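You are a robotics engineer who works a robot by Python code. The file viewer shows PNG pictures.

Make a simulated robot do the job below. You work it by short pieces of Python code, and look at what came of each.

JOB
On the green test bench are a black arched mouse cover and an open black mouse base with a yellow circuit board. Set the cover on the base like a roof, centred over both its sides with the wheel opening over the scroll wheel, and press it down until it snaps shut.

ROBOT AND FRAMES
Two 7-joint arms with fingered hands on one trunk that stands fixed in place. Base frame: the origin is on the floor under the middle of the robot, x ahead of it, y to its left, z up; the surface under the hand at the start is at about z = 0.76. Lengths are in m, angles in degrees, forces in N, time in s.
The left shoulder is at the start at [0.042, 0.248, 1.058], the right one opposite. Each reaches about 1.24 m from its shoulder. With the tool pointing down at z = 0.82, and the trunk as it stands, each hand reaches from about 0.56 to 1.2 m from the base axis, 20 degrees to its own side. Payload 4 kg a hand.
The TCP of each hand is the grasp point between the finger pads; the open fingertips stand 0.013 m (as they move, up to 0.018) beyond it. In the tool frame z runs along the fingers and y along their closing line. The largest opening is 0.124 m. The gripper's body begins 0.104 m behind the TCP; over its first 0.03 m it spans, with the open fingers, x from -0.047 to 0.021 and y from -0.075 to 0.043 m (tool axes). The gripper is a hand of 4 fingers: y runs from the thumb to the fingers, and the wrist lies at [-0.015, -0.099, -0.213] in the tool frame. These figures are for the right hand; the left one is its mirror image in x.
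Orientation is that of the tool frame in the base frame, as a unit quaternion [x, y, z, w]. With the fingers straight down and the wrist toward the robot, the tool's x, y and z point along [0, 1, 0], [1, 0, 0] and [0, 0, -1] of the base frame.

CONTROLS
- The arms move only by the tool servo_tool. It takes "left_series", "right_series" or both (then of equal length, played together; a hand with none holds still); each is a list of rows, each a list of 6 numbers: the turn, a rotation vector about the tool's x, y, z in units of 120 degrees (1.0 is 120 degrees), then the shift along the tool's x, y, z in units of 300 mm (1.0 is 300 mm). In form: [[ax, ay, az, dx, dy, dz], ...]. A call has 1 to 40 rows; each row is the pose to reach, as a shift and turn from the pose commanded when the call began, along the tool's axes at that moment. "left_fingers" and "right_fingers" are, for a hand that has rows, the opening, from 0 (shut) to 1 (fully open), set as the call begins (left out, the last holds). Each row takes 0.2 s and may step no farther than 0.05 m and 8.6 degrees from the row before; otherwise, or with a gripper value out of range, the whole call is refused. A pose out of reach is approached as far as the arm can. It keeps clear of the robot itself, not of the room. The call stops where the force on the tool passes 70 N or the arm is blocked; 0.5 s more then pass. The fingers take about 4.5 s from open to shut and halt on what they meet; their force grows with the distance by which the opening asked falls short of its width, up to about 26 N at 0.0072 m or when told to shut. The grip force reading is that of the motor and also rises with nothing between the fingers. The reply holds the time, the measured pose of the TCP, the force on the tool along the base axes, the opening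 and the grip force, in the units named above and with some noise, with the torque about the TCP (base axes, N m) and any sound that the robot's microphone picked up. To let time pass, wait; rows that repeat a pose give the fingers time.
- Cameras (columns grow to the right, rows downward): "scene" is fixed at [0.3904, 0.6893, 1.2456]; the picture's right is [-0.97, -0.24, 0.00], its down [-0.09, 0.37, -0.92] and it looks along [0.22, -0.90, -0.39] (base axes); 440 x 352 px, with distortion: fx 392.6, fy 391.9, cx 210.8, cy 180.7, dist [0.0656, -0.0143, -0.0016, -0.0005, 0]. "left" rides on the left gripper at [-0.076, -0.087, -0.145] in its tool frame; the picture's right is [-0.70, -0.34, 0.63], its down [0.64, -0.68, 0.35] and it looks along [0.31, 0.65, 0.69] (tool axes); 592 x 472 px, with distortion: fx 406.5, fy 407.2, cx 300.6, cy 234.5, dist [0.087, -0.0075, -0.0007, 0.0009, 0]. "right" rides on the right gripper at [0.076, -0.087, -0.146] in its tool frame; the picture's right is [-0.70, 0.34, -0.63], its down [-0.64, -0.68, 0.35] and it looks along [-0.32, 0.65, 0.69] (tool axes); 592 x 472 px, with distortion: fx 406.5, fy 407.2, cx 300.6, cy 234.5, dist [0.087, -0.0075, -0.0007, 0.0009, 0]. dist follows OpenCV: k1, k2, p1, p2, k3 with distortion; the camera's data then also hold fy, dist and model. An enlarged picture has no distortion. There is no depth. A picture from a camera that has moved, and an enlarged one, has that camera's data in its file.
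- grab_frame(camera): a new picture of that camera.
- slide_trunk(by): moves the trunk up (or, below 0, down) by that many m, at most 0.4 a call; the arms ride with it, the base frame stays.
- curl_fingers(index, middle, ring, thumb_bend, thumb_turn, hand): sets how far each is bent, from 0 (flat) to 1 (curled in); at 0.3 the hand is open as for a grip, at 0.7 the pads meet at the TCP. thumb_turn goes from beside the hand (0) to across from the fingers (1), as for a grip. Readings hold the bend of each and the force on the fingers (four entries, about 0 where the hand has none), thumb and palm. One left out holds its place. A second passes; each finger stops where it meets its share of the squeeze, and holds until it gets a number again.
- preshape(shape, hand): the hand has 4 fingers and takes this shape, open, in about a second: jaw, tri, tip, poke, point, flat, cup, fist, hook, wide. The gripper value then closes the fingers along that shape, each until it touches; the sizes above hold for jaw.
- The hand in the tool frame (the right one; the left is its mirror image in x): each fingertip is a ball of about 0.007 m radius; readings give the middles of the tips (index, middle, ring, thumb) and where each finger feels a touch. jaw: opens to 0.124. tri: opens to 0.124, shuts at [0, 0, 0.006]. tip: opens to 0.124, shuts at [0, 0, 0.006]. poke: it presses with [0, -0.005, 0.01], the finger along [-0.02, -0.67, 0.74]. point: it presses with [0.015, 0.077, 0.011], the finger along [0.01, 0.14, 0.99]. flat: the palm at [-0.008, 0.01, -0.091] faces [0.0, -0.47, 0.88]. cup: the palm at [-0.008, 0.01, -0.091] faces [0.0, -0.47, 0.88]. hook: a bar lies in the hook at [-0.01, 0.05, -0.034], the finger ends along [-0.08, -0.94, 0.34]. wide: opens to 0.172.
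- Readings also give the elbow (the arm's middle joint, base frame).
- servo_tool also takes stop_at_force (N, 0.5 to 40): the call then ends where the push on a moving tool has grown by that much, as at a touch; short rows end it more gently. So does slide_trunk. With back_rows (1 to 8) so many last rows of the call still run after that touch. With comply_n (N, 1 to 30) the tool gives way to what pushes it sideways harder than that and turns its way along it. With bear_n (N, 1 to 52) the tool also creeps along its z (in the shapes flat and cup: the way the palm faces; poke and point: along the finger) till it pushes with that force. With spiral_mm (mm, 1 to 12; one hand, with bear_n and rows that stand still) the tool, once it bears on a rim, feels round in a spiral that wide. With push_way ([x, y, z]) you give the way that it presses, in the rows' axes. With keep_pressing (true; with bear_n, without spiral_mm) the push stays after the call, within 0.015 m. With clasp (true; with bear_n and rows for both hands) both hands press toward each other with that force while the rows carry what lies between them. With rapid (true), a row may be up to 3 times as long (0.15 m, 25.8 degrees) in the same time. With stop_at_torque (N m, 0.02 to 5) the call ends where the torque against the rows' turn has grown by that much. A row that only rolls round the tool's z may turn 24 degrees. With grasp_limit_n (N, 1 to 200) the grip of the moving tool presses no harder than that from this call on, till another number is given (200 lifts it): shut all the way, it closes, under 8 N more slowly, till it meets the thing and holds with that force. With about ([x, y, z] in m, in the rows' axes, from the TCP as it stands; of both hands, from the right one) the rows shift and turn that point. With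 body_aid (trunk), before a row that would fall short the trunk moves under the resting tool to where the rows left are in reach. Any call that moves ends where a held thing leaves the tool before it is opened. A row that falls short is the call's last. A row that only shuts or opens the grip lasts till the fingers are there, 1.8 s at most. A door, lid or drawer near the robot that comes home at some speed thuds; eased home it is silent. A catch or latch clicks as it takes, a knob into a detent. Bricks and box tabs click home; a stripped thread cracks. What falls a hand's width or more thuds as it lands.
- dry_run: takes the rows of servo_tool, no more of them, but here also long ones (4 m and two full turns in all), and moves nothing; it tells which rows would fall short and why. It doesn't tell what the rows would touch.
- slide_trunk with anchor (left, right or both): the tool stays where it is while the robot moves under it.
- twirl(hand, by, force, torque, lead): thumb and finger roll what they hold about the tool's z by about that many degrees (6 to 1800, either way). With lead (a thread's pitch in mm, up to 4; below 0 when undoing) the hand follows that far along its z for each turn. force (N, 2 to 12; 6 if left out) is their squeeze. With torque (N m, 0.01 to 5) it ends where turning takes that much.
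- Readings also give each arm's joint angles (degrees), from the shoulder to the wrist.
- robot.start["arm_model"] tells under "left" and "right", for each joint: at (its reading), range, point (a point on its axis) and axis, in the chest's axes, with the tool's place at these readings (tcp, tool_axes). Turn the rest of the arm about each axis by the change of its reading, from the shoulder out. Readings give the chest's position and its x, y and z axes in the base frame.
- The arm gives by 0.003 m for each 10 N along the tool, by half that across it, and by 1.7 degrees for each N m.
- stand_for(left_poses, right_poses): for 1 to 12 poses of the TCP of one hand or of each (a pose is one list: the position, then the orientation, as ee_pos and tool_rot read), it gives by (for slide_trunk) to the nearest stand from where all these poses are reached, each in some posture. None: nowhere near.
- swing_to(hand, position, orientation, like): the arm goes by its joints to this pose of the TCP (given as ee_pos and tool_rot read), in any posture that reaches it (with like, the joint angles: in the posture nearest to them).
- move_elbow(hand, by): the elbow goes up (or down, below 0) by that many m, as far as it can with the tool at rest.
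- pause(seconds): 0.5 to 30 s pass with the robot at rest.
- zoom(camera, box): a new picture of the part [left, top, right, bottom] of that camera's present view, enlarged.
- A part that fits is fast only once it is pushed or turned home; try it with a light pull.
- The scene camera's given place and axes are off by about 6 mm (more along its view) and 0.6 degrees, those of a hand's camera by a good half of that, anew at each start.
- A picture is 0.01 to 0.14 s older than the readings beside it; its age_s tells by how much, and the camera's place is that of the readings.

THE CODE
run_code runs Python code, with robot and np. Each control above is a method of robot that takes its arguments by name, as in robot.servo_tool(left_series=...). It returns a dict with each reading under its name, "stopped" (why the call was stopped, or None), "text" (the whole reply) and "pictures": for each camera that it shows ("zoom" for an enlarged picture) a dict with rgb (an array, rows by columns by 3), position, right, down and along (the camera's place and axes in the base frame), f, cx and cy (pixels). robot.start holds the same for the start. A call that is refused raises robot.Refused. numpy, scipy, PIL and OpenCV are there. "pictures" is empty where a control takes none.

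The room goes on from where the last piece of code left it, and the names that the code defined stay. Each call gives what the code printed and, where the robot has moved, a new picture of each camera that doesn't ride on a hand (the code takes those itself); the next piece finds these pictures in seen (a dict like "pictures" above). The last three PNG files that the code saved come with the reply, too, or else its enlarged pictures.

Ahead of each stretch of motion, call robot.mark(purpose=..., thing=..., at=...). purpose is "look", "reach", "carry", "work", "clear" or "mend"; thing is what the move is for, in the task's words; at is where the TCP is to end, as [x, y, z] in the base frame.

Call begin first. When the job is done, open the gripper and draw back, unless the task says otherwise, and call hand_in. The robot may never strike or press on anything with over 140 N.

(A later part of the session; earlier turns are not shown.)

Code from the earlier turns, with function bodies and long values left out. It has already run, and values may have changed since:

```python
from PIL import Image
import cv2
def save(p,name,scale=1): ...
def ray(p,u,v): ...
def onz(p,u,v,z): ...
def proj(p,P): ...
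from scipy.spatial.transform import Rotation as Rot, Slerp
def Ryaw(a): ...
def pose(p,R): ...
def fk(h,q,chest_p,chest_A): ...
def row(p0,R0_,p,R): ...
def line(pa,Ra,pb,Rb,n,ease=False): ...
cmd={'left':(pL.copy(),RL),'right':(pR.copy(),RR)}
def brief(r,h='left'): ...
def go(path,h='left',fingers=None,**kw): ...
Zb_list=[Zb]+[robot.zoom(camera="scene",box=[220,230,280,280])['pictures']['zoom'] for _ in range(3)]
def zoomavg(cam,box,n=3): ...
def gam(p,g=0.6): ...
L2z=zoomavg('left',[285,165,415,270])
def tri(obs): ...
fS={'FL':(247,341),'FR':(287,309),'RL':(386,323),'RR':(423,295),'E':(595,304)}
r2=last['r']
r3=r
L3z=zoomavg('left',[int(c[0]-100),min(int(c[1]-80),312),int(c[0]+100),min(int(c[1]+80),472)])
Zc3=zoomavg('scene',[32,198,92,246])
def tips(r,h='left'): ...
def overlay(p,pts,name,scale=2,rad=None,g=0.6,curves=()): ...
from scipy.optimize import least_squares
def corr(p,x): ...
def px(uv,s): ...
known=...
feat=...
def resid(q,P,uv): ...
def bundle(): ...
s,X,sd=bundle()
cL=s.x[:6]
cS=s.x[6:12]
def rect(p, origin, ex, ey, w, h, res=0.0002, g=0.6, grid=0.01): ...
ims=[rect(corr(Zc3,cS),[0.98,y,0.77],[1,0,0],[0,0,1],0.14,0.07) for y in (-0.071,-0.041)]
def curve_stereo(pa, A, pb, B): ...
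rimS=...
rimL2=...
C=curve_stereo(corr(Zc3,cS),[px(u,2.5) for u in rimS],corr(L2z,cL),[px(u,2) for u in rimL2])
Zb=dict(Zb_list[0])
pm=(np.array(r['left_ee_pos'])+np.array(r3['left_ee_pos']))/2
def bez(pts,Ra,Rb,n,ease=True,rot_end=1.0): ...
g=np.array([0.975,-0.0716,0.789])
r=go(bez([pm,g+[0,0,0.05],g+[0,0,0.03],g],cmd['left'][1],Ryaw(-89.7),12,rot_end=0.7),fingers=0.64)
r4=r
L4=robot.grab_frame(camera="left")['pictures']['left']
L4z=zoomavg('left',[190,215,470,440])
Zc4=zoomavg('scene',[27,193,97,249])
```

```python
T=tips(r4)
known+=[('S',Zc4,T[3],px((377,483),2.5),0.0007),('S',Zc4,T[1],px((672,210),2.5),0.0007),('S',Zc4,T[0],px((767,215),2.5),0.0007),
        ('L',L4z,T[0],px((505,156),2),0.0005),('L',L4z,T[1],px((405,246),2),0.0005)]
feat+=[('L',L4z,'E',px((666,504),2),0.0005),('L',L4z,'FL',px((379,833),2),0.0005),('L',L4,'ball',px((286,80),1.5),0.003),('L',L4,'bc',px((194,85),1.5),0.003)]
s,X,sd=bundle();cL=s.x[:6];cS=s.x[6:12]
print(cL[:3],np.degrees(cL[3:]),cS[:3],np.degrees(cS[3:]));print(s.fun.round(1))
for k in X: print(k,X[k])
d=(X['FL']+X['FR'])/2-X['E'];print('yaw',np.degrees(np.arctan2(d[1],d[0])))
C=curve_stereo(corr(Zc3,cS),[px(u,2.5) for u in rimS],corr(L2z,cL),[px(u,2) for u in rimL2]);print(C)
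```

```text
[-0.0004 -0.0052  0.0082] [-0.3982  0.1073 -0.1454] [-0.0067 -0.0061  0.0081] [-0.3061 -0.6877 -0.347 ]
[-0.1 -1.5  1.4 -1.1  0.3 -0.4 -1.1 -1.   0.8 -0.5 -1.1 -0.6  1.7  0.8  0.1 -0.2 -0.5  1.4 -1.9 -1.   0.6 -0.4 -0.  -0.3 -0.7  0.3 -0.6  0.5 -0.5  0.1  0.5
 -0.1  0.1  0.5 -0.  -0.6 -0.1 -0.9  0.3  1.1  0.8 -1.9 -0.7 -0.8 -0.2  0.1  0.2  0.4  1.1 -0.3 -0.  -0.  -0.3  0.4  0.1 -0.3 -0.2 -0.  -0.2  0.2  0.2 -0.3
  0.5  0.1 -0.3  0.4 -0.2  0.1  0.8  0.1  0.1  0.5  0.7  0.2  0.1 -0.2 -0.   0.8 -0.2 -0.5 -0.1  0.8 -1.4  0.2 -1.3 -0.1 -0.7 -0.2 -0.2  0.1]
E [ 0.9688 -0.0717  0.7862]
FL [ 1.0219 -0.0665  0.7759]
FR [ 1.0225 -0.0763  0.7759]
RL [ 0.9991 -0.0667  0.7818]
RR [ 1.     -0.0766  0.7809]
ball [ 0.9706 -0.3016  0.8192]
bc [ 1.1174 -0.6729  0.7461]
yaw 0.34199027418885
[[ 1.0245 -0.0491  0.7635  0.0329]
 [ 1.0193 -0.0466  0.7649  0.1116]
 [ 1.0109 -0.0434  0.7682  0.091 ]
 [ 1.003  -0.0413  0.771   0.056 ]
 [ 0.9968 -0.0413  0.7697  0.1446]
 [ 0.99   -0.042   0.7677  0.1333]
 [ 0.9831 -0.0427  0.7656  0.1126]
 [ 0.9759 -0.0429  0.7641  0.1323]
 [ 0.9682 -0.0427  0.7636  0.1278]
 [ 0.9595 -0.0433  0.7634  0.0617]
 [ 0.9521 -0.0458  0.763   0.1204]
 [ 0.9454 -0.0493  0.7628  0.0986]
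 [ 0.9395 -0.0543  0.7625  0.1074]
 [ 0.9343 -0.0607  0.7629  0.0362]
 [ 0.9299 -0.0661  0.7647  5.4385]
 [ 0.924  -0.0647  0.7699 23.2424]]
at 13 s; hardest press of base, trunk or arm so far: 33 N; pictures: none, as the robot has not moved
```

```python
p0,R0c=cmd['left']
g=p0+np.array([0.974,-0.0715,0.7773])-np.array(r4['left_ee_pos'])
r=go(line(p0,R0c,g,R0c,3),fingers=0.55,stop_at_force=6)
print(tips(r))
if r['stopped'] is None:
    r=go([(g,R0c)]*6,fingers=0.0,grasp_limit_n=12)
r5=r;print(r['text']);print(tips(r))
L5z=zoomavg('left',[190,195,470,420])
Zc5=zoomavg('scene',[27,193,97,249])
overlay(corr(L5z,cL),np.array([X[k] for k in fS]),'a.png',2);overlay(corr(Zc5,cS),tips(r5),'b.png',2.5,0.007)
```

```text
t 14.8 stopped None pos [0.9757, -0.0713, 0.778] rot(xyz) [  0.11  -0.12 -89.54] F [-0.2, 0.1, -0.7] T [0.0, -0.03, 0.01] w 0.0674 g 0.0 ff [0.0, 0.3, 0.1, 0.1, 0.2, 0.0]
[[ 0.9673 -0.112   0.7727]
 [ 0.9851 -0.1126  0.7729]
 [ 0.9992 -0.0613  0.8445]
 [ 0.9757 -0.0293  0.7733]]
t 16.9 stopped None pos [0.9749, -0.0706, 0.7777] rot(xyz) [  0.11  -0.   -89.54] F [0.5, 1.0, 1.3] T [0.02, 0.0, -0.03] w 0.0604 g 12.0 ff [5.6, 5.5, 0.0, 0.1, 11.3, 0.0]
clock: 16.9
left_ee_pos: [0.9749, -0.0706, 0.7777]
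left_tool_rot: [1.0, 0.004, 0.001, 0.0]
left_wrist_force: [0.5, 1.0, 1.3]
left_mean force: [-0.09, 0.35, 1.05]
left_ft_torque: [0.02, 0.0, -0.03]
left_grip_width: 0.0604
left_grasp_force: 12.0
left_shape: tri
left_bend: [0.5, 0.5, 1.0, 0.5, 1.0]
left_finger forces: [5.6, 5.5, 0.0, 0.1, 11.3, 0.0]
left_fingertips: [[-0.0081, 0.0365, 0.0042], [0.0088, 0.0375, 0.0044], [0.0246, -0.0075, -0.0789], [0.0002, -0.037, 0.0077]]
left_touch: [[-0.0081, 0.0319, 0.0051], [0.0079, 0.033, 0.0048], -, [-0.0003, -0.026, -0.0022]]
left_joint angles: [98.8, 5.5, -100.6, 39.2, 131.8, -64.4, -66.3]
left_elbow: [0.5625, 0.2637, 1.0537]
right_ee_pos: [0.8362, -0.3451, 1.0007]
right_tool_rot: [0.707, 0.708, 0.0, -0.001]
right_wrist_force: [0.0, -0.2, -0.1]
right_mean force: [0.02, 0.0, -0.07]
right_ft_torque: [-0.04, -0.01, -0.02]
right_grip_width: 0.1238
right_grasp_force: 0.0
right_shape: jaw
right_bend: [0.3, 0.3, 0.3, 0.3, 0.98]
right_finger forces: [0.0, 0.0, 0.0, 0.2, 0.1, 0.0]
right_fingertips: [[0.0083, 0.0691, 0.0052], [-0.0086, 0.0692, 0.0053], [-0.0259, 0.0699, 0.0003], [-0.0005, -0.0692, 0.0013]]
right_joint angles: [87.2, 50.3, -54.7, 97.6, 60.6, -88.3, 38.2]
right_elbow: [0.3941, -0.6285, 1.0069]
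left joints allow a turn about the tool's z of: [10.0, -170.0]
trunk travel left (down, up): [-0.222, 0.256]
chest position: [0.0109, -0.003, 1.0636]
chest axes: [[0.9868, 0.0004, -0.1621], [0.0, 1.0, 0.0027], [0.1621, -0.0027, 0.9868]]
hardest press of base, trunk or arm so far: 33 N
stops so far: 1
[[ 0.9671 -0.1072  0.7735]
 [ 0.984  -0.108   0.7733]
 [ 0.9993 -0.0629  0.8566]
 [ 0.9748 -0.0336  0.77  ]]
at 17 s; hardest press of base, trunk or arm so far: 33 N; pictures: scene, a.png, b.png
```

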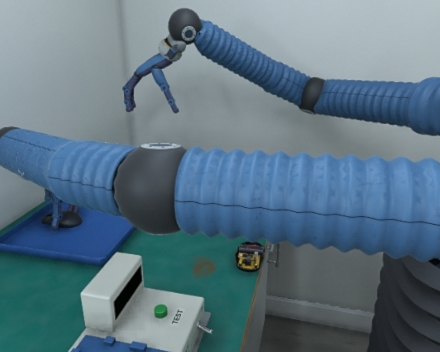

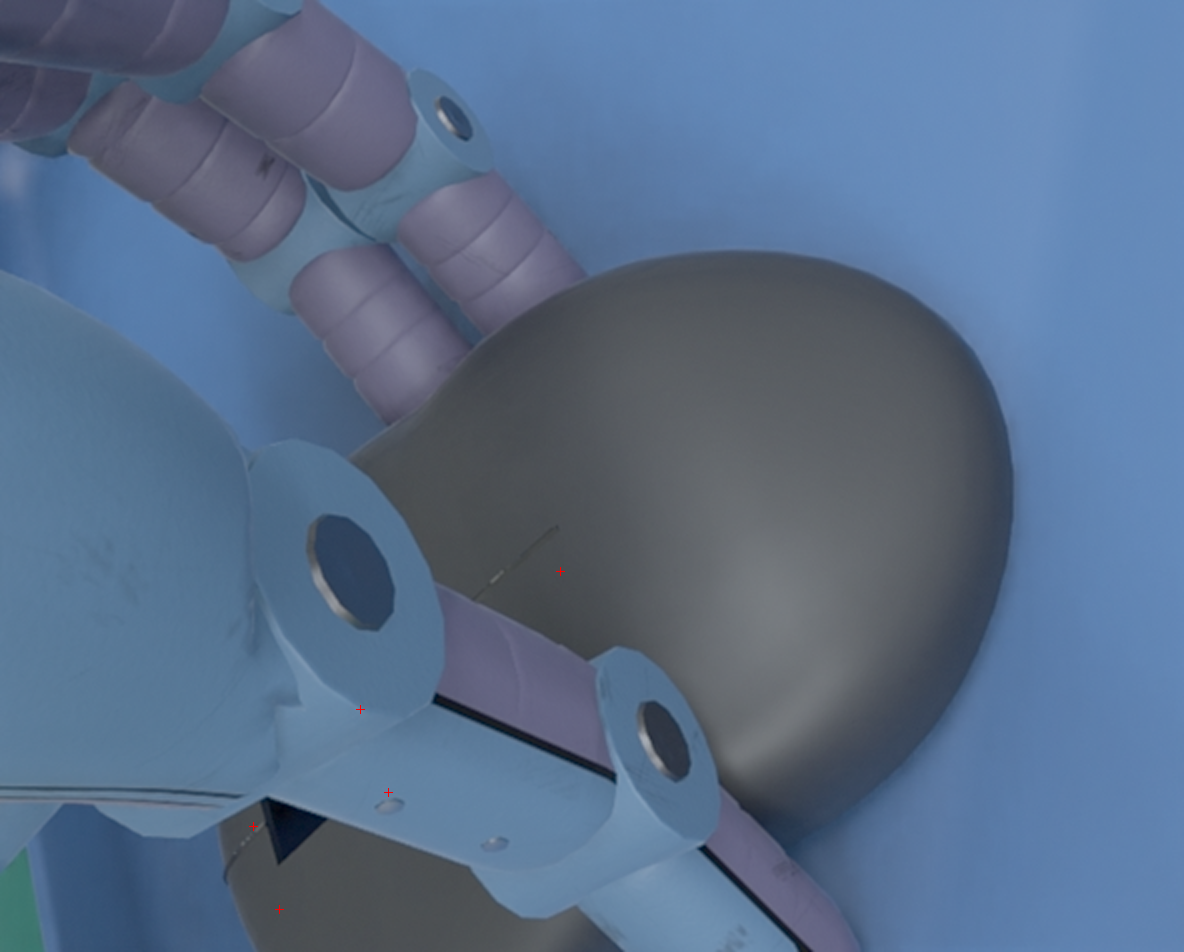

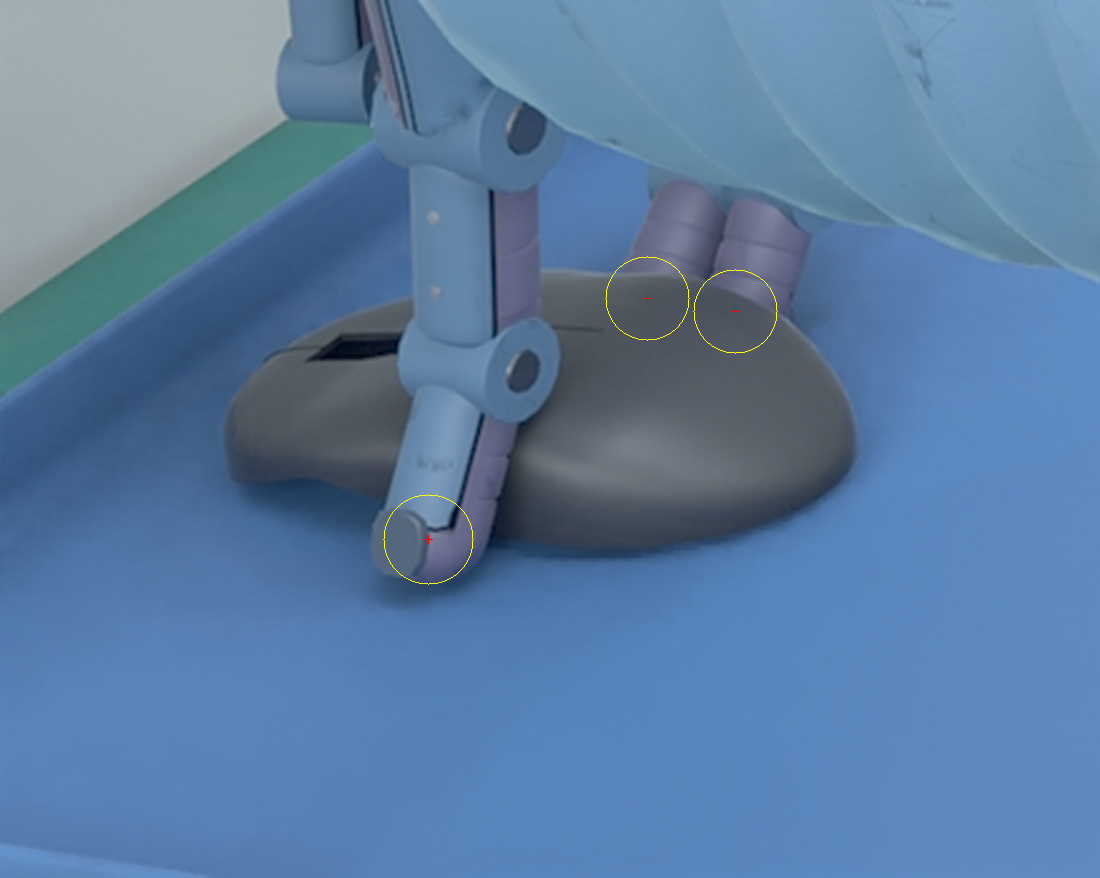

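```python
def simik(q,path,r,h='left',sub=3):
    q=np.array(q,float);cp=np.array(r['chest position']);cA=r['chest axes'];out=[]
    for p,R in path:
        for _ in range(sub):
            P,Rm,pts=fk(h,q,cp,cA)
            e=np.r_[np.asarray(p)-P,(R*Rot.from_matrix(Rm).inv()).as_rotvec()]
            J=np.zeros((6,7))
            for i in range(7):
                dq=q.copy();dq[i]+=0.01;P2,R2,_=fk(h,dq,cp,cA)
                J[:,i]=np.r_[P2-P,(Rot.from_matrix(R2)*Rot.from_matrix(Rm).inv()).as_rotvec()]/0.01
            q+=np.linalg.pinv(J)@e
        out.append((q.copy(),fk(h,q,cp,cA)[2][3]))
    return out
o=simik(r2['left_joint angles'],line(r2['left_ee_pos'],Rot.from_quat(r2['left_tool_rot']),r3['left_ee_pos'],Rot.from_quat(r3['left_tool_rot']),15),r2)
print('check',o[-1],r3['left_joint angles'],r3['left_elbow'])
p0,R0c=cmd['left']
mid=np.array([0.60,0.0,0.85]);Rmid=Ryaw(-40)
path=bez([p0,p0+[0,0,0.08],p0+[-0.05,0.01,0.1],mid+[0.1,-0.01,0.02],mid],R0c,Rmid,22)+line(mid,Rmid,[0.495,-0.033,0.80],Ryaw(2),10)
for q,e in simik(r5['left_joint angles'],path,r5)[::3]: print(q.round(0),e)
# hand camera in tool frame
def campose(p,R,ref=L4,rref=r4):
    Rr=Rot.from_quat(rref['left_tool_rot']);q=dict(ref);D=R*Rr.inv()
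    q['position']=np.asarray(p)+D.apply(ref['position']-np.array(rref['left_ee_pos']))
    for k in ('right','down','along'): q[k]=D.apply(ref[k])
    return q
Bp=np.array([[0.497,-0.081,0.772],[0.466,-0.03,0.775],[0.495,0.026,0.772],[0.528,-0.03,0.775]])
for p,a in (([0.60,0,0.85],-40),([0.60,0,0.85],-55),([0.60,0.02,0.84],-45),([0.58,0.03,0.84],-40),([0.62,0.0,0.85],-55)):
    print(p,a,(proj(corr(campose(p,Ryaw(a)),cL),Bp)*1.5).round(0).tolist())
```

```text
check (array([ 104.1604,    9.2316, -101.3815,   46.8926,  132.1059,  -63.4565,  -58.9802]), array([0.5603, 0.2953, 1.0987])) [104.2, 10.4, -99.8, 49.1, 130.2, -63.2, -57.5] [0.5603, 0.3077, 1.1011]
[  98.    5. -101.   38.  132.  -65.  -67.] [0.565  0.2565 1.0474]
[ 100.    7. -102.   43.  131.  -62.  -60.] [0.5645 0.2747 1.066 ]
[ 105.   12. -105.   54.  129.  -55.  -47.] [0.5584 0.3189 1.1031]
[ 112.   19. -112.   73.  124.  -43.  -27.] [0.5366 0.3817 1.163 ]
[ 125.   23. -124.   94.  114.  -30.    1.] [0.4933 0.4233 1.256 ]
[ 143.   17. -144.  112.   94.  -12.   41.] [0.4293 0.3733 1.3871]
[ 143.   21. -140.  123.   64.  -22.   75.] [0.4194 0.4128 1.3808]
[ 142.   23. -138.  126.   60.  -28.   80.] [0.4209 0.4284 1.3703]
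[ 138.   23. -133.  131.   55.  -43.   97.] [0.4407 0.4227 1.3482]
[ 135.   19. -129.  134.   55.  -55.  113.] [0.4596 0.3919 1.3386]
[ 133.   15. -127.  136.   59.  -66.  127.] [0.4775 0.3485 1.3306]
[0.6, 0, 0.85] -40 [[1070.0, 377.0], [1272.0, 638.0], [1019.0, 833.0], [873.0, 528.0]]
[0.6, 0, 0.85] -55 [[957.0, 288.0], [1186.0, 458.0], [1054.0, 707.0], [842.0, 459.0]]
[0.6, 0.02, 0.84] -45 [[1038.0, 258.0], [1254.0, 467.0], [1034.0, 696.0], [864.0, 427.0]]
[0.58, 0.03, 0.84] -40 [[981.0, 254.0], [1132.0, 455.0], [914.0, 646.0], [805.0, 404.0]]
[0.62, 0.0, 0.85] -55 [[1060.0, 273.0], [1355.0, 458.0], [1202.0, 737.0], [931.0, 458.0]]
at 17 s; hardest press of base, trunk or arm so far: 33 N; pictures: none, as the robot has not moved
```

```python
for p,a in (([0.53,0.02,0.84],-40),([0.53,0.0,0.84],-60),([0.52,0.03,0.83],-30),([0.51,0.04,0.83],-20),([0.53,0.01,0.83],-45),([0.50,0.05,0.83],0),([0.55,0.0,0.83],-60),([0.54,0.02,0.83],-40)):
    print(p,a,(proj(corr(campose(p,Ryaw(a)),cL),Bp)*1.5).round(0).tolist())
for mid,a,re in (([0.53,0.01,0.83],-45,1.0),([0.53,0.01,0.83],-45,0.6),([0.52,0.03,0.83],-30,0.6),([0.51,0.04,0.83],-20,0.6),([0.50,0.05,0.83],0,0.7)):
    mid=np.array(mid)
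    path=bez([p0,p0+[0,0,0.08],p0+[-0.05,0.01,0.08],mid+[0.1,-0.01,0.01],mid],R0c,Ryaw(a),24,rot_end=re)+line(mid,Ryaw(a),[0.495,-0.033,0.80],Ryaw(2),8)
    o=simik(r5['left_joint angles'],path,r5);Q=np.array([x[0] for x in o]);E=np.array([x[1] for x in o])
    print(mid,a,re,'min',Q.min(0).round(),'max',Q.max(0).round(),'step',np.abs(np.diff(Q,axis=0)).max().round(),'end',Q[-1].round(),E[-1],E[:,1].max())
```

```text
[0.53, 0.02, 0.84] -40 [[771.0, 282.0], [845.0, 445.0], [698.0, 600.0], [640.0, 405.0]]
[0.53, 0.0, 0.84] -60 [[674.0, 314.0], [789.0, 434.0], [716.0, 631.0], [599.0, 454.0]]
[0.52, 0.03, 0.83] -30 [[796.0, 258.0], [836.0, 436.0], [659.0, 566.0], [638.0, 369.0]]
[0.51, 0.04, 0.83] -20 [[844.0, 246.0], [844.0, 434.0], [646.0, 532.0], [659.0, 341.0]]
[0.53, 0.01, 0.83] -45 [[730.0, 290.0], [818.0, 449.0], [685.0, 623.0], [612.0, 422.0]]
[0.5, 0.05, 0.83] 0 [[987.0, 281.0], [893.0, 487.0], [653.0, 511.0], [733.0, 327.0]]
[0.55, 0.0, 0.83] -60 [[722.0, 288.0], [864.0, 415.0], [783.0, 636.0], [640.0, 441.0]]
[0.54, 0.02, 0.83] -40 [[797.0, 270.0], [884.0, 444.0], [721.0, 612.0], [656.0, 402.0]]
[0.53 0.01 0.83] -45 1.0 min [  98.    5. -146.   38.   51.  -75.  -67.] max [ 143.   30. -101.  137.  132.   -9.  128.] step 26.0 end [ 127.   16. -122.  136.   59.  -75.  128.] [0.5    0.3627 1.2839] 0.48180408000914143
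[0.53 0.01 0.83] -45 0.6 min [  98.  -42. -167.   38.   83.  -64.  -66.] max [ 177.   17. -101.  137.  174.   31.   69.] step 38.0 end [ 177.  -42. -153.  136.  174.   16.   56.] [ 0.1556 -0.1136  1.4204] 0.3734982376338933
[0.52 0.03 0.83] -30 0.6 min [  98.  -45. -173.   39.  100.  -64.  -66.] max [ 179.   14. -101.  138.  163.   37.   73.] step 24.0 end [ 179.  -45. -153.  136.  163.   17.   69.] [ 0.1392 -0.1326  1.4053] 0.34299173471314987
[0.51 0.04 0.83] -20 0.6 min [  98.  -48. -177.   39.   98.  -64.  -66.] max [ 181.   13. -101.  140.  152.   39.   83.] step 20.0 end [ 181.  -48. -153.  136.  152.   18.   81.] [ 0.1215 -0.1525  1.3868] 0.33203570077592814
[0.5  0.05 0.83] 0 0.7 min [  98.  -57. -185.   39.   97.  -64.  -66.] max [ 188.   13. -101.  142.  135.   36.  107.] step 25.0 end [ 188.  -56. -153.  136.  135.   24.  103.] [ 0.081  -0.1964  1.3331] 0.3312390339395244
at 17 s; hardest press of base, trunk or arm so far: 33 N; pictures: none, as the robot has not moved
```

```python
for p,a in (([0.52,0.045,0.83],-45),([0.52,0.05,0.83],-60),([0.53,0.05,0.83],-60),([0.51,0.06,0.83],-35),([0.54,0.04,0.83],-70),([0.56,0.02,0.83],-80),([0.58,0.0,0.83],-90)):
    print(p,a,(proj(corr(campose(p,Ryaw(a)),cL),Bp)*1.5).round(0).tolist())
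def bez2(pts,Ra,Rb,n,rs=0.0):
    P=bez(pts,Ra,Rb,n);s=Slerp([0,1],Rot.concatenate([Ra,Rb]));out=[]
    for (p,_),t in zip(P,np.arange(1,n+1)/n):
        tr=np.clip((t-rs)/(1-rs),0,1);out.append((p,s(tr*tr*(3-2*tr))))
    return out
for mid,a,rs in (([0.52,0.05,0.83],-50,0.4),([0.53,0.05,0.83],-60,0.0),([0.53,0.05,0.83],-60,0.4),([0.54,0.04,0.83],-70,0.2)):
    mid=np.array(mid)
    path=bez2([p0,p0+[0,0,0.08],p0+[-0.05,0.01,0.08],mid+[0.1,-0.02,0.01],mid],R0c,Ryaw(a),24,rs)+line(mid,Ryaw(a),[0.495,-0.033,0.80],Ryaw(2),12)
    o=simik(r5['left_joint angles'],path,r5);Q=np.array([x[0] for x in o]);E=np.array([x[1] for x in o])
    print(mid,a,rs,'min',Q.min(0).round(),'max',Q.max(0).round(),'step',np.abs(np.diff(Q,axis=0)).max().round(),'end',Q[-1].round(),E[-1],E[E[:,1].argmax()])
```

```text
[0.52, 0.045, 0.83] -45 [[717.0, 202.0], [793.0, 331.0], [670.0, 496.0], [606.0, 330.0]]
[0.52, 0.05, 0.83] -60 [[630.0, 200.0], [723.0, 286.0], [654.0, 460.0], [559.0, 329.0]]
[0.53, 0.05, 0.83] -60 [[654.0, 190.0], [756.0, 277.0], [684.0, 457.0], [582.0, 323.0]]
[0.51, 0.06, 0.83] -35 [[766.0, 168.0], [815.0, 313.0], [663.0, 458.0], [629.0, 288.0]]
[0.54, 0.04, 0.83] -70 [[626.0, 210.0], [744.0, 275.0], [708.0, 462.0], [577.0, 345.0]]
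[0.56, 0.02, 0.83] -80 [[636.0, 229.0], [781.0, 273.0], [787.0, 473.0], [611.0, 370.0]]
[0.58, 0.0, 0.83] -90 [[653.0, 233.0], [826.0, 249.0], [887.0, 453.0], [658.0, 376.0]]
[0.52 0.05 0.83] -50 0.4 min [  98.    5. -137.   38.   51.  -79.  -67.] max [ 138.   38. -100.  139.  132.  -20.  125.] step 18.0 end [ 123.   19. -117.  136.   58.  -79.  125.] [0.5111 0.3839 1.2457] [0.4049 0.5464 1.2862]
[0.53 0.05 0.83] -60 0.0 min [  98.    5. -139.   38.   51.  -80.  -67.] max [ 140.   37. -101.  138.  132.  -17.  125.] step 11.0 end [ 122.   19. -117.  136.   58.  -80.  125.] [0.5121 0.3859 1.2417] [0.4089 0.5359 1.2935]
[0.53 0.05 0.83] -60 0.4 min [  98.    5. -134.   38.   51.  -81.  -67.] max [ 136.   39. -100.  138.  132.  -22.  124.] step 12.0 end [ 120.   20. -116.  136.   58.  -81.  124.] [0.5153 0.3927 1.2274] [0.4111 0.5479 1.2739]
[0.54 0.04 0.83] -70 0.2 min [  98.    5. -133.   38.   51.  -82.  -67.] max [ 135.   37. -100.  137.  132.  -22.  124.] step 18.0 end [ 120.   20. -116.  136.   58.  -82.  124.] [0.5154 0.3927 1.2273] [0.4101 0.5353 1.2922]
at 17 s; hardest press of base, trunk or arm so far: 33 N; pictures: none, as the robot has not moved
```

```python
mid=np.array([0.55,0.028,0.835])
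path=bez2([p0,p0+[0,0,0.08],p0+[-0.05,0.01,0.08],mid+[0.1,-0.02,0.01],mid],R0c,Ryaw(-70),28,0.25)
print(max(np.linalg.norm(path[i+1][0]-path[i][0]) for i in range(len(path)-1)))
t=robot.dry_run(left_series=[row(p0,R0c,*x) for x in path])['text'];print(t)
if t.startswith('every row'):
    robot.mark(purpose="carry",thing="black arched mouse cover",at=[0.497,-0.035,0.79])
    r=go(path);r6=r
    print(r['left_fingertips'],r.get('left_touch'),r['left_elbow'],r['left_joint angles'])
    L6=robot.grab_frame(camera="left")['pictures']['left']
    L6z=zoomavg('left',[190,195,470,420])
    L6b=zoomavg('left',[340,135,592,336])
    save(L6,'L6.png',1.5);save(gam(L6z),'a.png',2);save(gam(L6b),'b.png',2)
```

```text
0.03368336022485715
every row is in reach
left fingertips at the last pose, as now bent (base frame): [[0.556, -0.012, 0.829], [0.572, -0.007, 0.829], [0.571, 0.041, 0.913], [0.538, 0.06, 0.826]]
t 23.3 stopped None pos [0.5496, 0.0243, 0.8353] rot(xyz) [  0.09  -0.13 -70.19] F [0.4, -0.4, 0.1] T [-0.01, -0.02, -0.01] w 0.0583 g 12.1 ff [5.1, 5.7, 0.1, 0.0, 9.8, 0.1]
[[-0.0081, 0.0365, 0.0042], [0.0092, 0.0376, 0.005], [0.0239, -0.0071, -0.0804], [0.0005, -0.0373, 0.0061]] [[-0.0082, 0.0328, 0.0053], [0.0097, 0.0336, 0.006], None, [-0.001, -0.0248, -0.0033]] [0.4223, 0.5532, 1.2486] [128.2, 39.2, -124.0, 128.9, 85.7, -29.2, 20.6]
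at 23 s; hardest press of base, trunk or arm so far: 33 N; pictures: scene, L6.png, a.png, b.png
```

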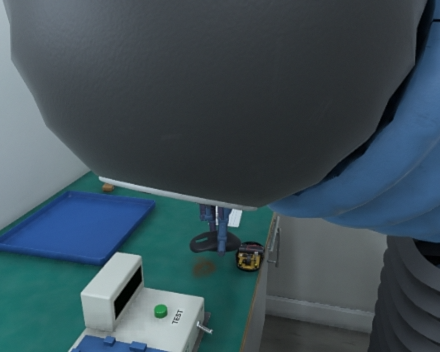

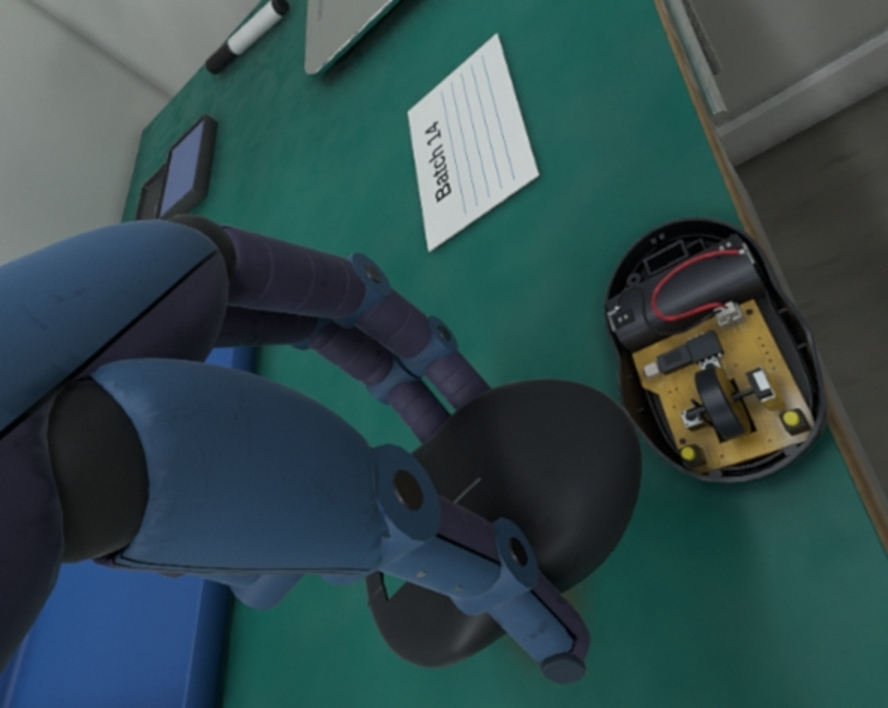

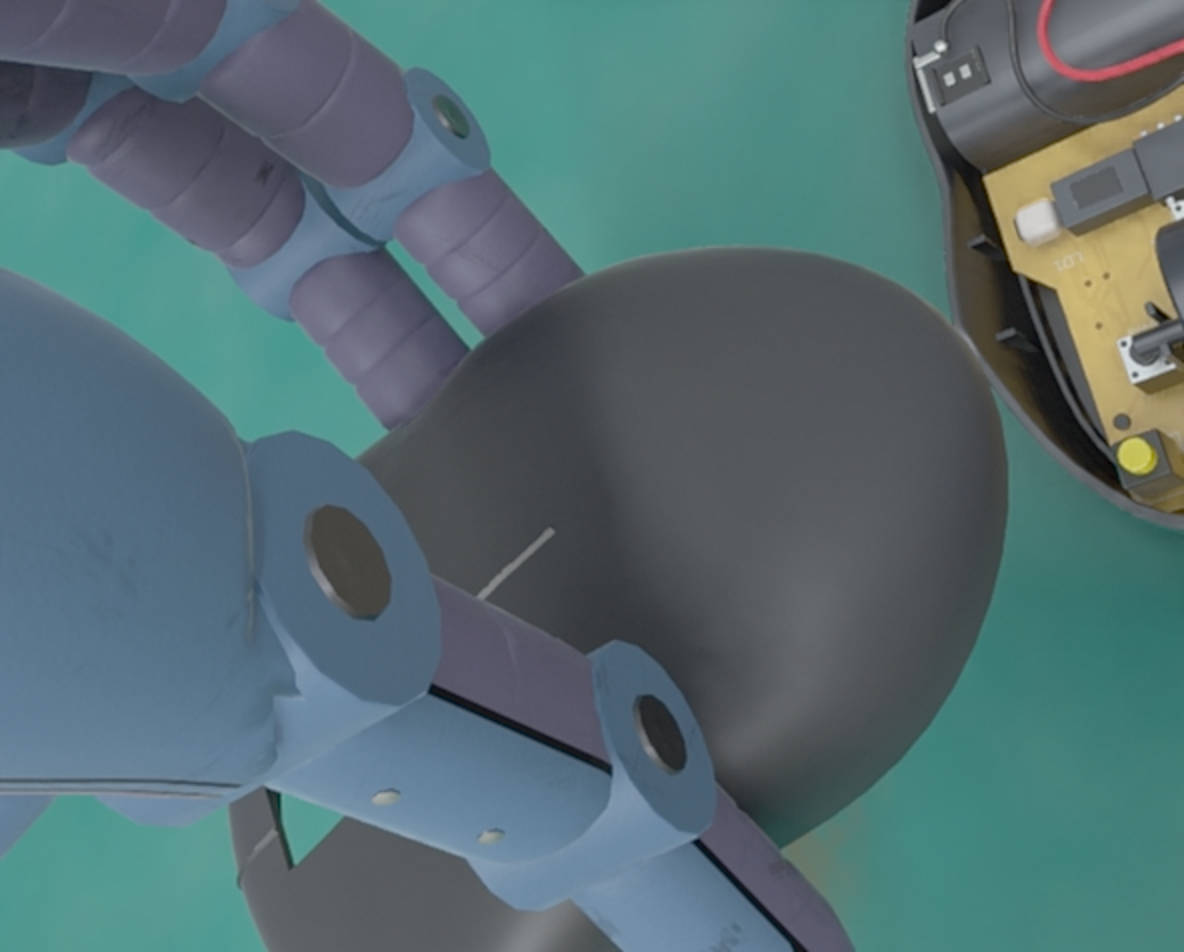

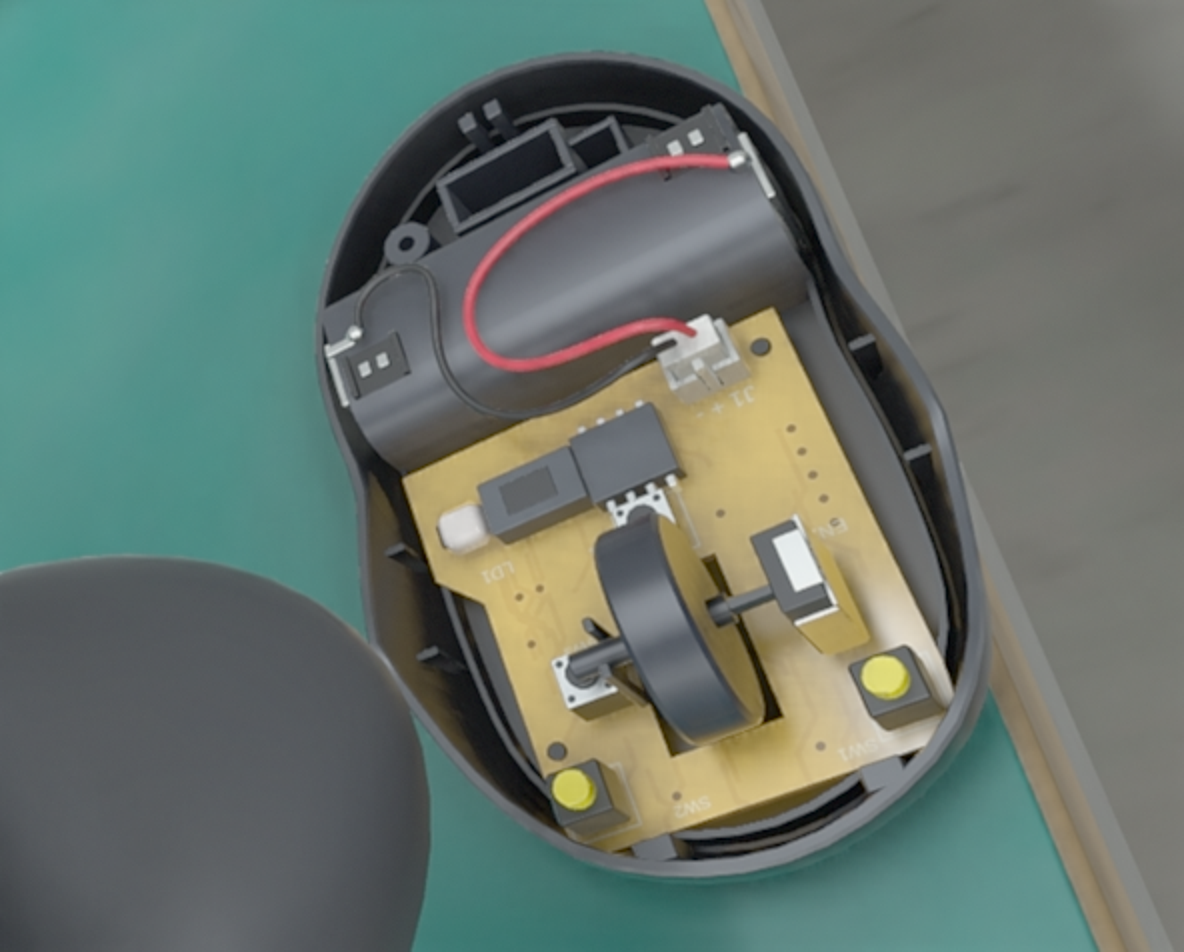

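```python
Zc6=zoomavg('scene',[183,215,249,268])
Zb6=zoomavg('scene',[228,239,272,274],4)
Zk6=zoomavg('scene',[195,195,275,275])
overlay(corr(Zc6,cS),tips(r6),'a.png',3,0.007);save(gam(Zb6),'b.png',3);print(Zb6['f'],Zc6['f'])
```

```text
3940.2 2603.4
at 23 s; hardest press of base, trunk or arm so far: 33 N; pictures: a.png, b.png
```

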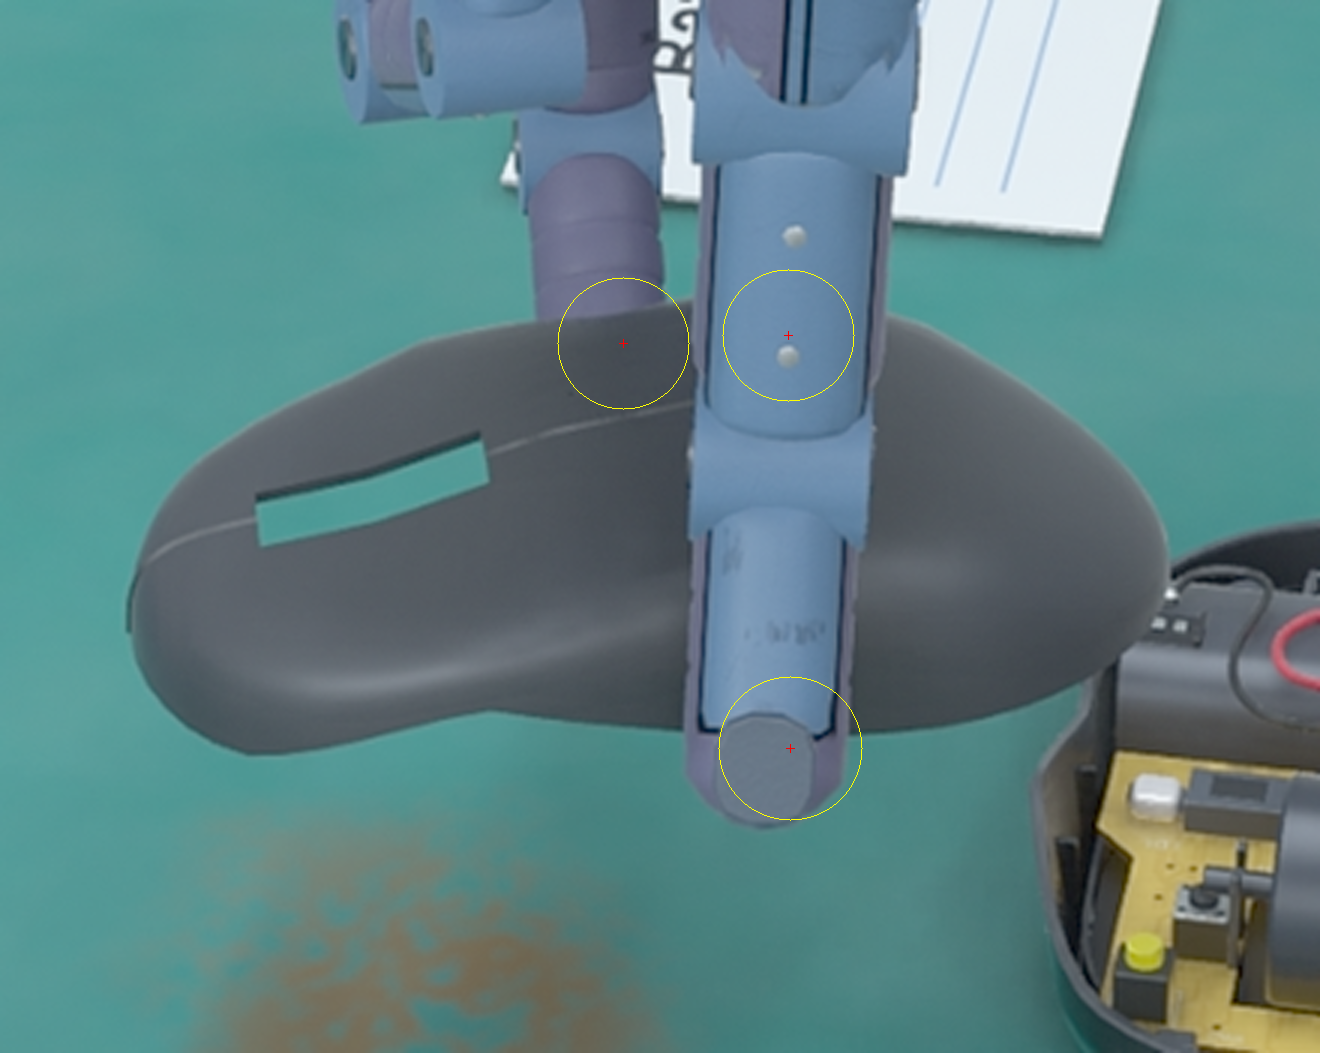

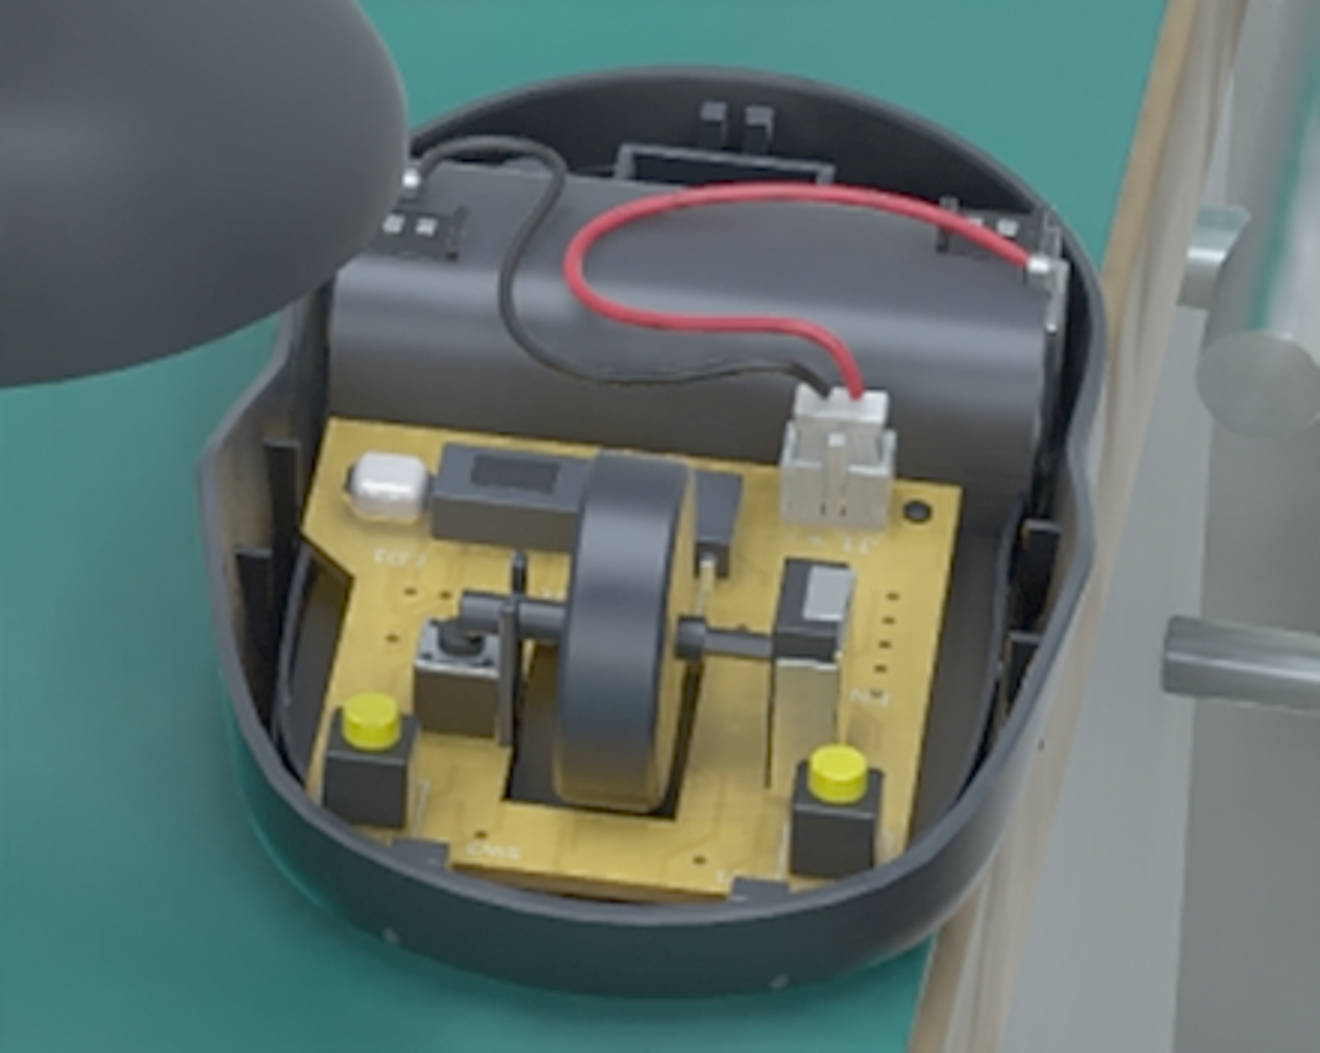

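```python
bf={'p_hole':((917,511),(761,346)),'p_c1':((962,488),(776,309)),'p_c2':((331,420),(403,475)),'p_a':((410,591),(519,597)),'p_b':((445,595),(539,589)),'p_c':((392,638),(532,644)),
'p_d':((481,834),(677,796)),'p_e':((699,860),(821,746)),'p_f1':((892,596),(791,429)),'p_f4':((881,668),(824,499)),'p_s1':((503,799),(672,756)),'p_s2':((676,820),(783,717)),
'sw2':((371,710),(571,787)),'sw1':((838,762),(883,675)),'post2':((714,109),(467,120)),'post1':((759,114),(492,108)),'sol2':((410,178),(354,333)),'sol1':((1039,266),(737,158)),
'pad1':((394,222),(365,369)),'pad2':((425,225),(382,360)),'pad3':((1008,227),(696,137)),
'ribA2':((282,443),(397,550)),'ribB2':((255,552),(428,655)),'ribA1':((1043,526),(861,343)),'ribB1':((1022,638),(917,452))}
for k,(a,b) in bf.items(): feat+=[('S',Zb6,k,px(a,3),0.0005),('L',L6b,k,px(b,2),0.0005)]
feat+=[('S',Zc6,'pap1',px((1102,236),3),0.0007),('L',L6,'pap1',px((539,175),1.5),0.001),('S',Zc6,'pap2',px((500,182),3),0.0007),('L',L6,'pap2',px((428,251),1.5),0.001)]
feat+=[('S',Zc6,'FL6',px((260,547),3),0.0004),('L',L6z,'FL6',px((290,870),2),0.0004)]
known+=[('S',Zc6,tips(r6)[3],px((766,749),3),0.0007)]
s,X,sd=bundle();cL=s.x[:6];cS=s.x[6:12]
print(cL[:3],np.degrees(cL[3:]),cS[:3],np.degrees(cS[3:]));print(s.fun.round(1))
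for k in X: print(k,X[k])
```

```text
[-0.0002 -0.0057  0.0069] [-0.5078  0.0499 -0.1231] [-0.0017 -0.006   0.0072] [-0.3274 -0.9244 -0.252 ]
[-0.1 -1.6  1.2 -1.5  0.1 -0.4 -0.3 -1.   0.7 -0.5 -1.5 -0.4  1.8  1.   0.3 -0.1 -0.1  1.4 -2.1 -1.   0.6 -0.4 -0.  -0.2 -0.9  0.4 -0.8  0.6 -0.7  0.2  0.1
 -0.2 -0.9  0.4  0.2 -0.8  0.3 -1.   0.6  1.   0.8 -1.7 -0.6 -0.8  0.8 -1.  -0.2  0.1  0.1  0.7  1.1 -0.5 -0.1 -0.  -0.4  0.6  0.1 -0.5 -0.3 -0.1 -0.2  0.4
  0.2 -0.5  0.5  0.1 -0.4  0.6 -0.2 -0.   0.8  0.   0.2  0.7  0.7  0.   0.1 -0.2 -0.   0.7 -0.1 -0.4 -0.   0.8 -1.4  0.4 -1.2  0.  -0.6 -0.1 -0.3  0.1 -0.2
 -0.   0.2 -0.1 -0.2 -0.   0.1 -0.1  0.1  0.  -0.1  0.   0.1  0.  -0.1  0.   0.   0.  -0.   0.   0.2  0.1 -0.2  0.   0.1  0.  -0.1  0.   0.1  0.  -0.1  0.
 -0.2 -0.   0.2 -0.1 -0.2 -0.   0.2 -0.1  0.1  0.  -0.1  0.  -0.2 -0.   0.1 -0.1  0.1  0.  -0.1  0.  -0.  -0.   0.  -0.  -0.1 -0.   0.1 -0.  -0.2 -0.1  0.2
 -0.1 -0.  -0.   0.  -0.  -0.3 -0.   0.2 -0.1  0.1  0.1 -0.1  0.   0.2  0.1 -0.2  0.  -0.4 -0.1  0.3 -0.2  0.3  0.2 -0.3  0.1  0.   0.  -0.   0.  -0.3 -0.
  0.3 -0.1  0.2  0.  -0.2  0.1  0.2  0.1 -0.3 -0.   0.2  0.3 -0.5 -0.2  0.4  0.5 -0.6 -0.1]
E [ 0.9687 -0.0714  0.7862]
FL [ 1.022  -0.066   0.7761]
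FL6 [0.594  0.0417 0.831 ]
FR [ 1.0226 -0.0759  0.776 ]
RL [ 0.9991 -0.0662  0.782 ]
RR [ 1.     -0.0762  0.781 ]
ball [ 0.9703 -0.3004  0.82  ]
bc [ 1.1164 -0.6677  0.7481]
p_a [ 0.5118 -0.0205  0.7666]
p_b [ 0.5093 -0.0206  0.7667]
p_c [ 0.5119 -0.0146  0.7665]
p_c1 [ 0.4757 -0.0425  0.7671]
p_c2 [ 0.5215 -0.041   0.7662]
p_d [0.5017 0.0067 0.7664]
p_e [0.4868 0.0057 0.7663]
p_f1 [ 0.4787 -0.0284  0.7667]
p_f4 [ 0.4781 -0.0195  0.7667]
p_hole [ 0.4785 -0.039   0.767 ]
p_s1 [0.501  0.0024 0.7665]
p_s2 [0.4891 0.0018 0.7665]
pad1 [ 0.5188 -0.05    0.7779]
pad2 [ 0.5166 -0.0503  0.7779]
pad3 [ 0.4756 -0.0605  0.778 ]
pap1 [ 0.5455 -0.1553  0.7647]
pap2 [ 0.6223 -0.1531  0.7626]
post1 [ 0.4969 -0.0815  0.7716]
post2 [ 0.5003 -0.0817  0.7714]
ribA1 [ 0.4688 -0.0326  0.7715]
ribA2 [ 0.5228 -0.0291  0.7716]
ribB1 [ 0.4681 -0.019   0.7712]
ribB2 [ 0.5221 -0.0153  0.7716]
sol1 [ 0.4726 -0.0557  0.7782]
sol2 [ 0.5186 -0.0547  0.7789]
sw1 [0.4779 0.0032 0.7741]
sw2 [0.5099 0.005  0.774 ]
at 23 s; hardest press of base, trunk or arm so far: 33 N; pictures: none, as the robot has not moved
```

```python
from scipy.interpolate import CubicSpline
from scipy.spatial import cKDTree
thk=np.radians([0,12,24,36,50,65,80,95,110,125,140,153,166,180])
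sk=np.array([-0.056,-0.04,-0.022,-0.008,0.006,0.021,0.032,0.043,0.056])
TH=np.linspace(-np.pi,np.pi,721)
def rim(rho,zk):
    rr=CubicSpline(thk,rho,bc_type='clamped')(np.abs(TH));s_=rr*np.cos(TH)
    return np.c_[s_,rr*np.sin(TH),np.interp(s_,sk,zk)]
def tf(x,P): return Rot.from_euler('ZYX',x[3:6]).apply(P)+x[:3]
def cdist(p,C,uv):
    c=proj(p,C);i=np.clip(cKDTree(c).query(uv)[1],1,len(c)-2)
    t=c[i+1]-c[i-1];t/=np.linalg.norm(t,axis=1)[:,None];d=uv-c[i]
    return (d[:,0]*t[:,1]-d[:,1]*t[:,0])*((C[i]-p['position'])@p['along'])/p['f']
rimL3=[(1030,520),(1010,600),(975,670),(920,738),(850,785),(780,822),(700,860),(620,905),(560,942)]
rimL4=[(1115,520),(1100,600),(1065,675),(1010,745),(940,800),(860,845)]
rimS6=[(135,655),(160,705),(200,738),(250,755),(320,748),(400,728),(488,711),(560,720),(640,729),(870,735),(950,725),(1030,703),(1090,675),(1140,632)]
rimL6=[(1005,530),(985,610),(945,690),(890,765),(830,818),(785,845)]
rimL6f=[(380,635),(400,658),(430,667),(465,660),(495,642)]
bL=[(590,52),(540,58),(480,80),(420,120),(370,178),(335,240),(318,300),(316,350),(326,410),(345,455),(356,490),(357,540),(359,590),(366,635),(420,720),(460,768),(510,815),(560,850),(620,872),(690,876),(760,865),(830,838),(890,800),(940,755),(970,705),(982,650),(980,580),(970,510),(955,445),(940,400),(910,350),(870,300),(845,262),(825,215),(800,165),(765,115),(720,80),(660,58)]
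bS=[(720,66),(620,72),(520,93),(430,125),(280,345),(240,395),(205,440),(196,465),(200,540),(215,640),(240,720),(280,790),(340,845),(420,885),(520,912),(640,925),(760,920),(860,895),(930,850),(985,785),(1035,700),(1075,610),(1095,550),(1088,480),(1092,440),(1106,370),(1103,300),(1075,230),(1020,175),(930,118),(820,78)]
robs={'tray':[(Zc3,'S',px(rimS[:-1],2.5)),(L2z,'L',px(rimL2[1:-1],2)),(L3z,'L',px(rimL3,2)),(L4z,'L',px(rimL4,2))],
 'hand':[(Zc6,'S',px(rimS6,3)),(L6z,'L',px(rimL6,2)),(L6,'L',px(rimL6f,1.5))],
 'base':[(Zb6,'S',px(bS,3)),(L6b,'L',px(bL,2))]}
fobs={'tray':[(f[1],f[0],f[2],f[3]) for f in feat if f[2] in fS],
 'hand':[(Zc6,'S',k,px(v,3)) for k,v in {'FL':(260,547),'FR':(255,495),'RL':(489,483),'RR':(481,431)}.items()]+[(L6z,'L','FL',px((290,870),2)),(L6z,'L','E',px((552,530),2))],'base':[]}
def fpts(f): return {'FL':np.array([f[0],f[2],f[1]]),'FR':np.array([f[0],-f[2],f[1]]),'RL':np.array([f[3],f[2],f[4]]),'RR':np.array([f[3],-f[2],f[4]]),'E':np.array([f[5],0,f[6]])}
def cc(p,c): return corr(p,cL if c=='L' else cS)
def unpack(x): return x[:14],x[14:23],x[23:30],{'tray':x[30:36],'hand':x[36:42],'base':x[42:48]},x[48]
def F(x):
    rho,zk,f,Ps,db=unpack(x);C=rim(rho,zk);fp=fpts(f);e=[]
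    for k in Ps:
        W=tf(Ps[k],C if k!='base' else rim(rho+db,zk))
        for p,c,uv in robs[k]: e.append(cdist(cc(p,c),W,uv)/0.0004)
        for p,c,n,uv in fobs[k]: e.append(resid(cc(p,c),tf(Ps[k],fp[n]),uv)/0.0003)
    e.append([(Ps['tray'][0]-0.982)/1e-4,(Ps['tray'][2]-0.763)/1e-4,Ps['tray'][4]/1e-3,Ps['tray'][5]/0.005,Ps['base'][5]/0.005,db/0.001])
    e.append(np.diff(zk,2)/0.005)
    return np.concatenate(e)
rho0=1/((np.abs(np.cos(thk))/0.053)**2.5+(np.abs(np.sin(thk))/0.03)**2.5)**(1/2.5)
x0=np.r_[rho0,[0,0,0,0.001,0.004,0.008,0.004,0.001,0],[0.04,0.013,0.005,0.0175,0.0185,-0.013,0.023],[0.982,-0.0713,0.763,0,0,0],[0.557,0.024,0.82,np.radians(20),0,0],[0.496,-0.033,0.773,np.radians(93.2),0,0],0]
sol=least_squares(F,x0,x_scale=0.001,loss='soft_l1');rho,zk,fp_,Ps,db=unpack(sol.x)
print(rho,zk,fp_,db,np.sqrt(np.mean(sol.fun**2)))
for k in Ps: print(k,Ps[k][:3],np.degrees(Ps[k][3:]))
Cm=rim(rho,zk);FP=fpts(fp_);FPa=np.array(list(FP.values()))
overlay(cc(Zc6,'S'),tf(Ps['hand'],FPa),'a.png',3,curves=[tf(Ps['hand'],Cm)])
overlay(cc(Zb6,'S'),tf(Ps['base'],FPa),'b.png',3,curves=[tf(Ps['base'],Cm)])
overlay(cc(L6b,'L'),tf(Ps['base'],FPa),'c.png',2,curves=[tf(Ps['base'],Cm),tf(Ps['hand'],Cm)])
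```

```text
[0.0541 0.054  0.0509 0.0455 0.0401 0.0353 0.0313 0.0301 0.0321 0.0366 0.0416 0.0457 0.0487 0.0501] [-0.0008  0.0001  0.0017  0.0017  0.0058  0.0096  0.0049  0.001   0.002 ] [ 0.0406  0.0127  0.0048  0.0175  0.0183 -0.0133  0.0233] -0.0007570309006001096 1.0404774073146574
tray [ 0.982  -0.0714  0.763 ] [-0.1455  0.     -0.0785]
hand [0.5574 0.0229 0.8198] [20.5528  1.6659 -0.5513]
base [ 0.4962 -0.0371  0.7695] [92.7641  3.4222  0.0476]
at 23 s; hardest press of base, trunk or arm so far: 33 N; pictures: a.png, b.png, c.png
```

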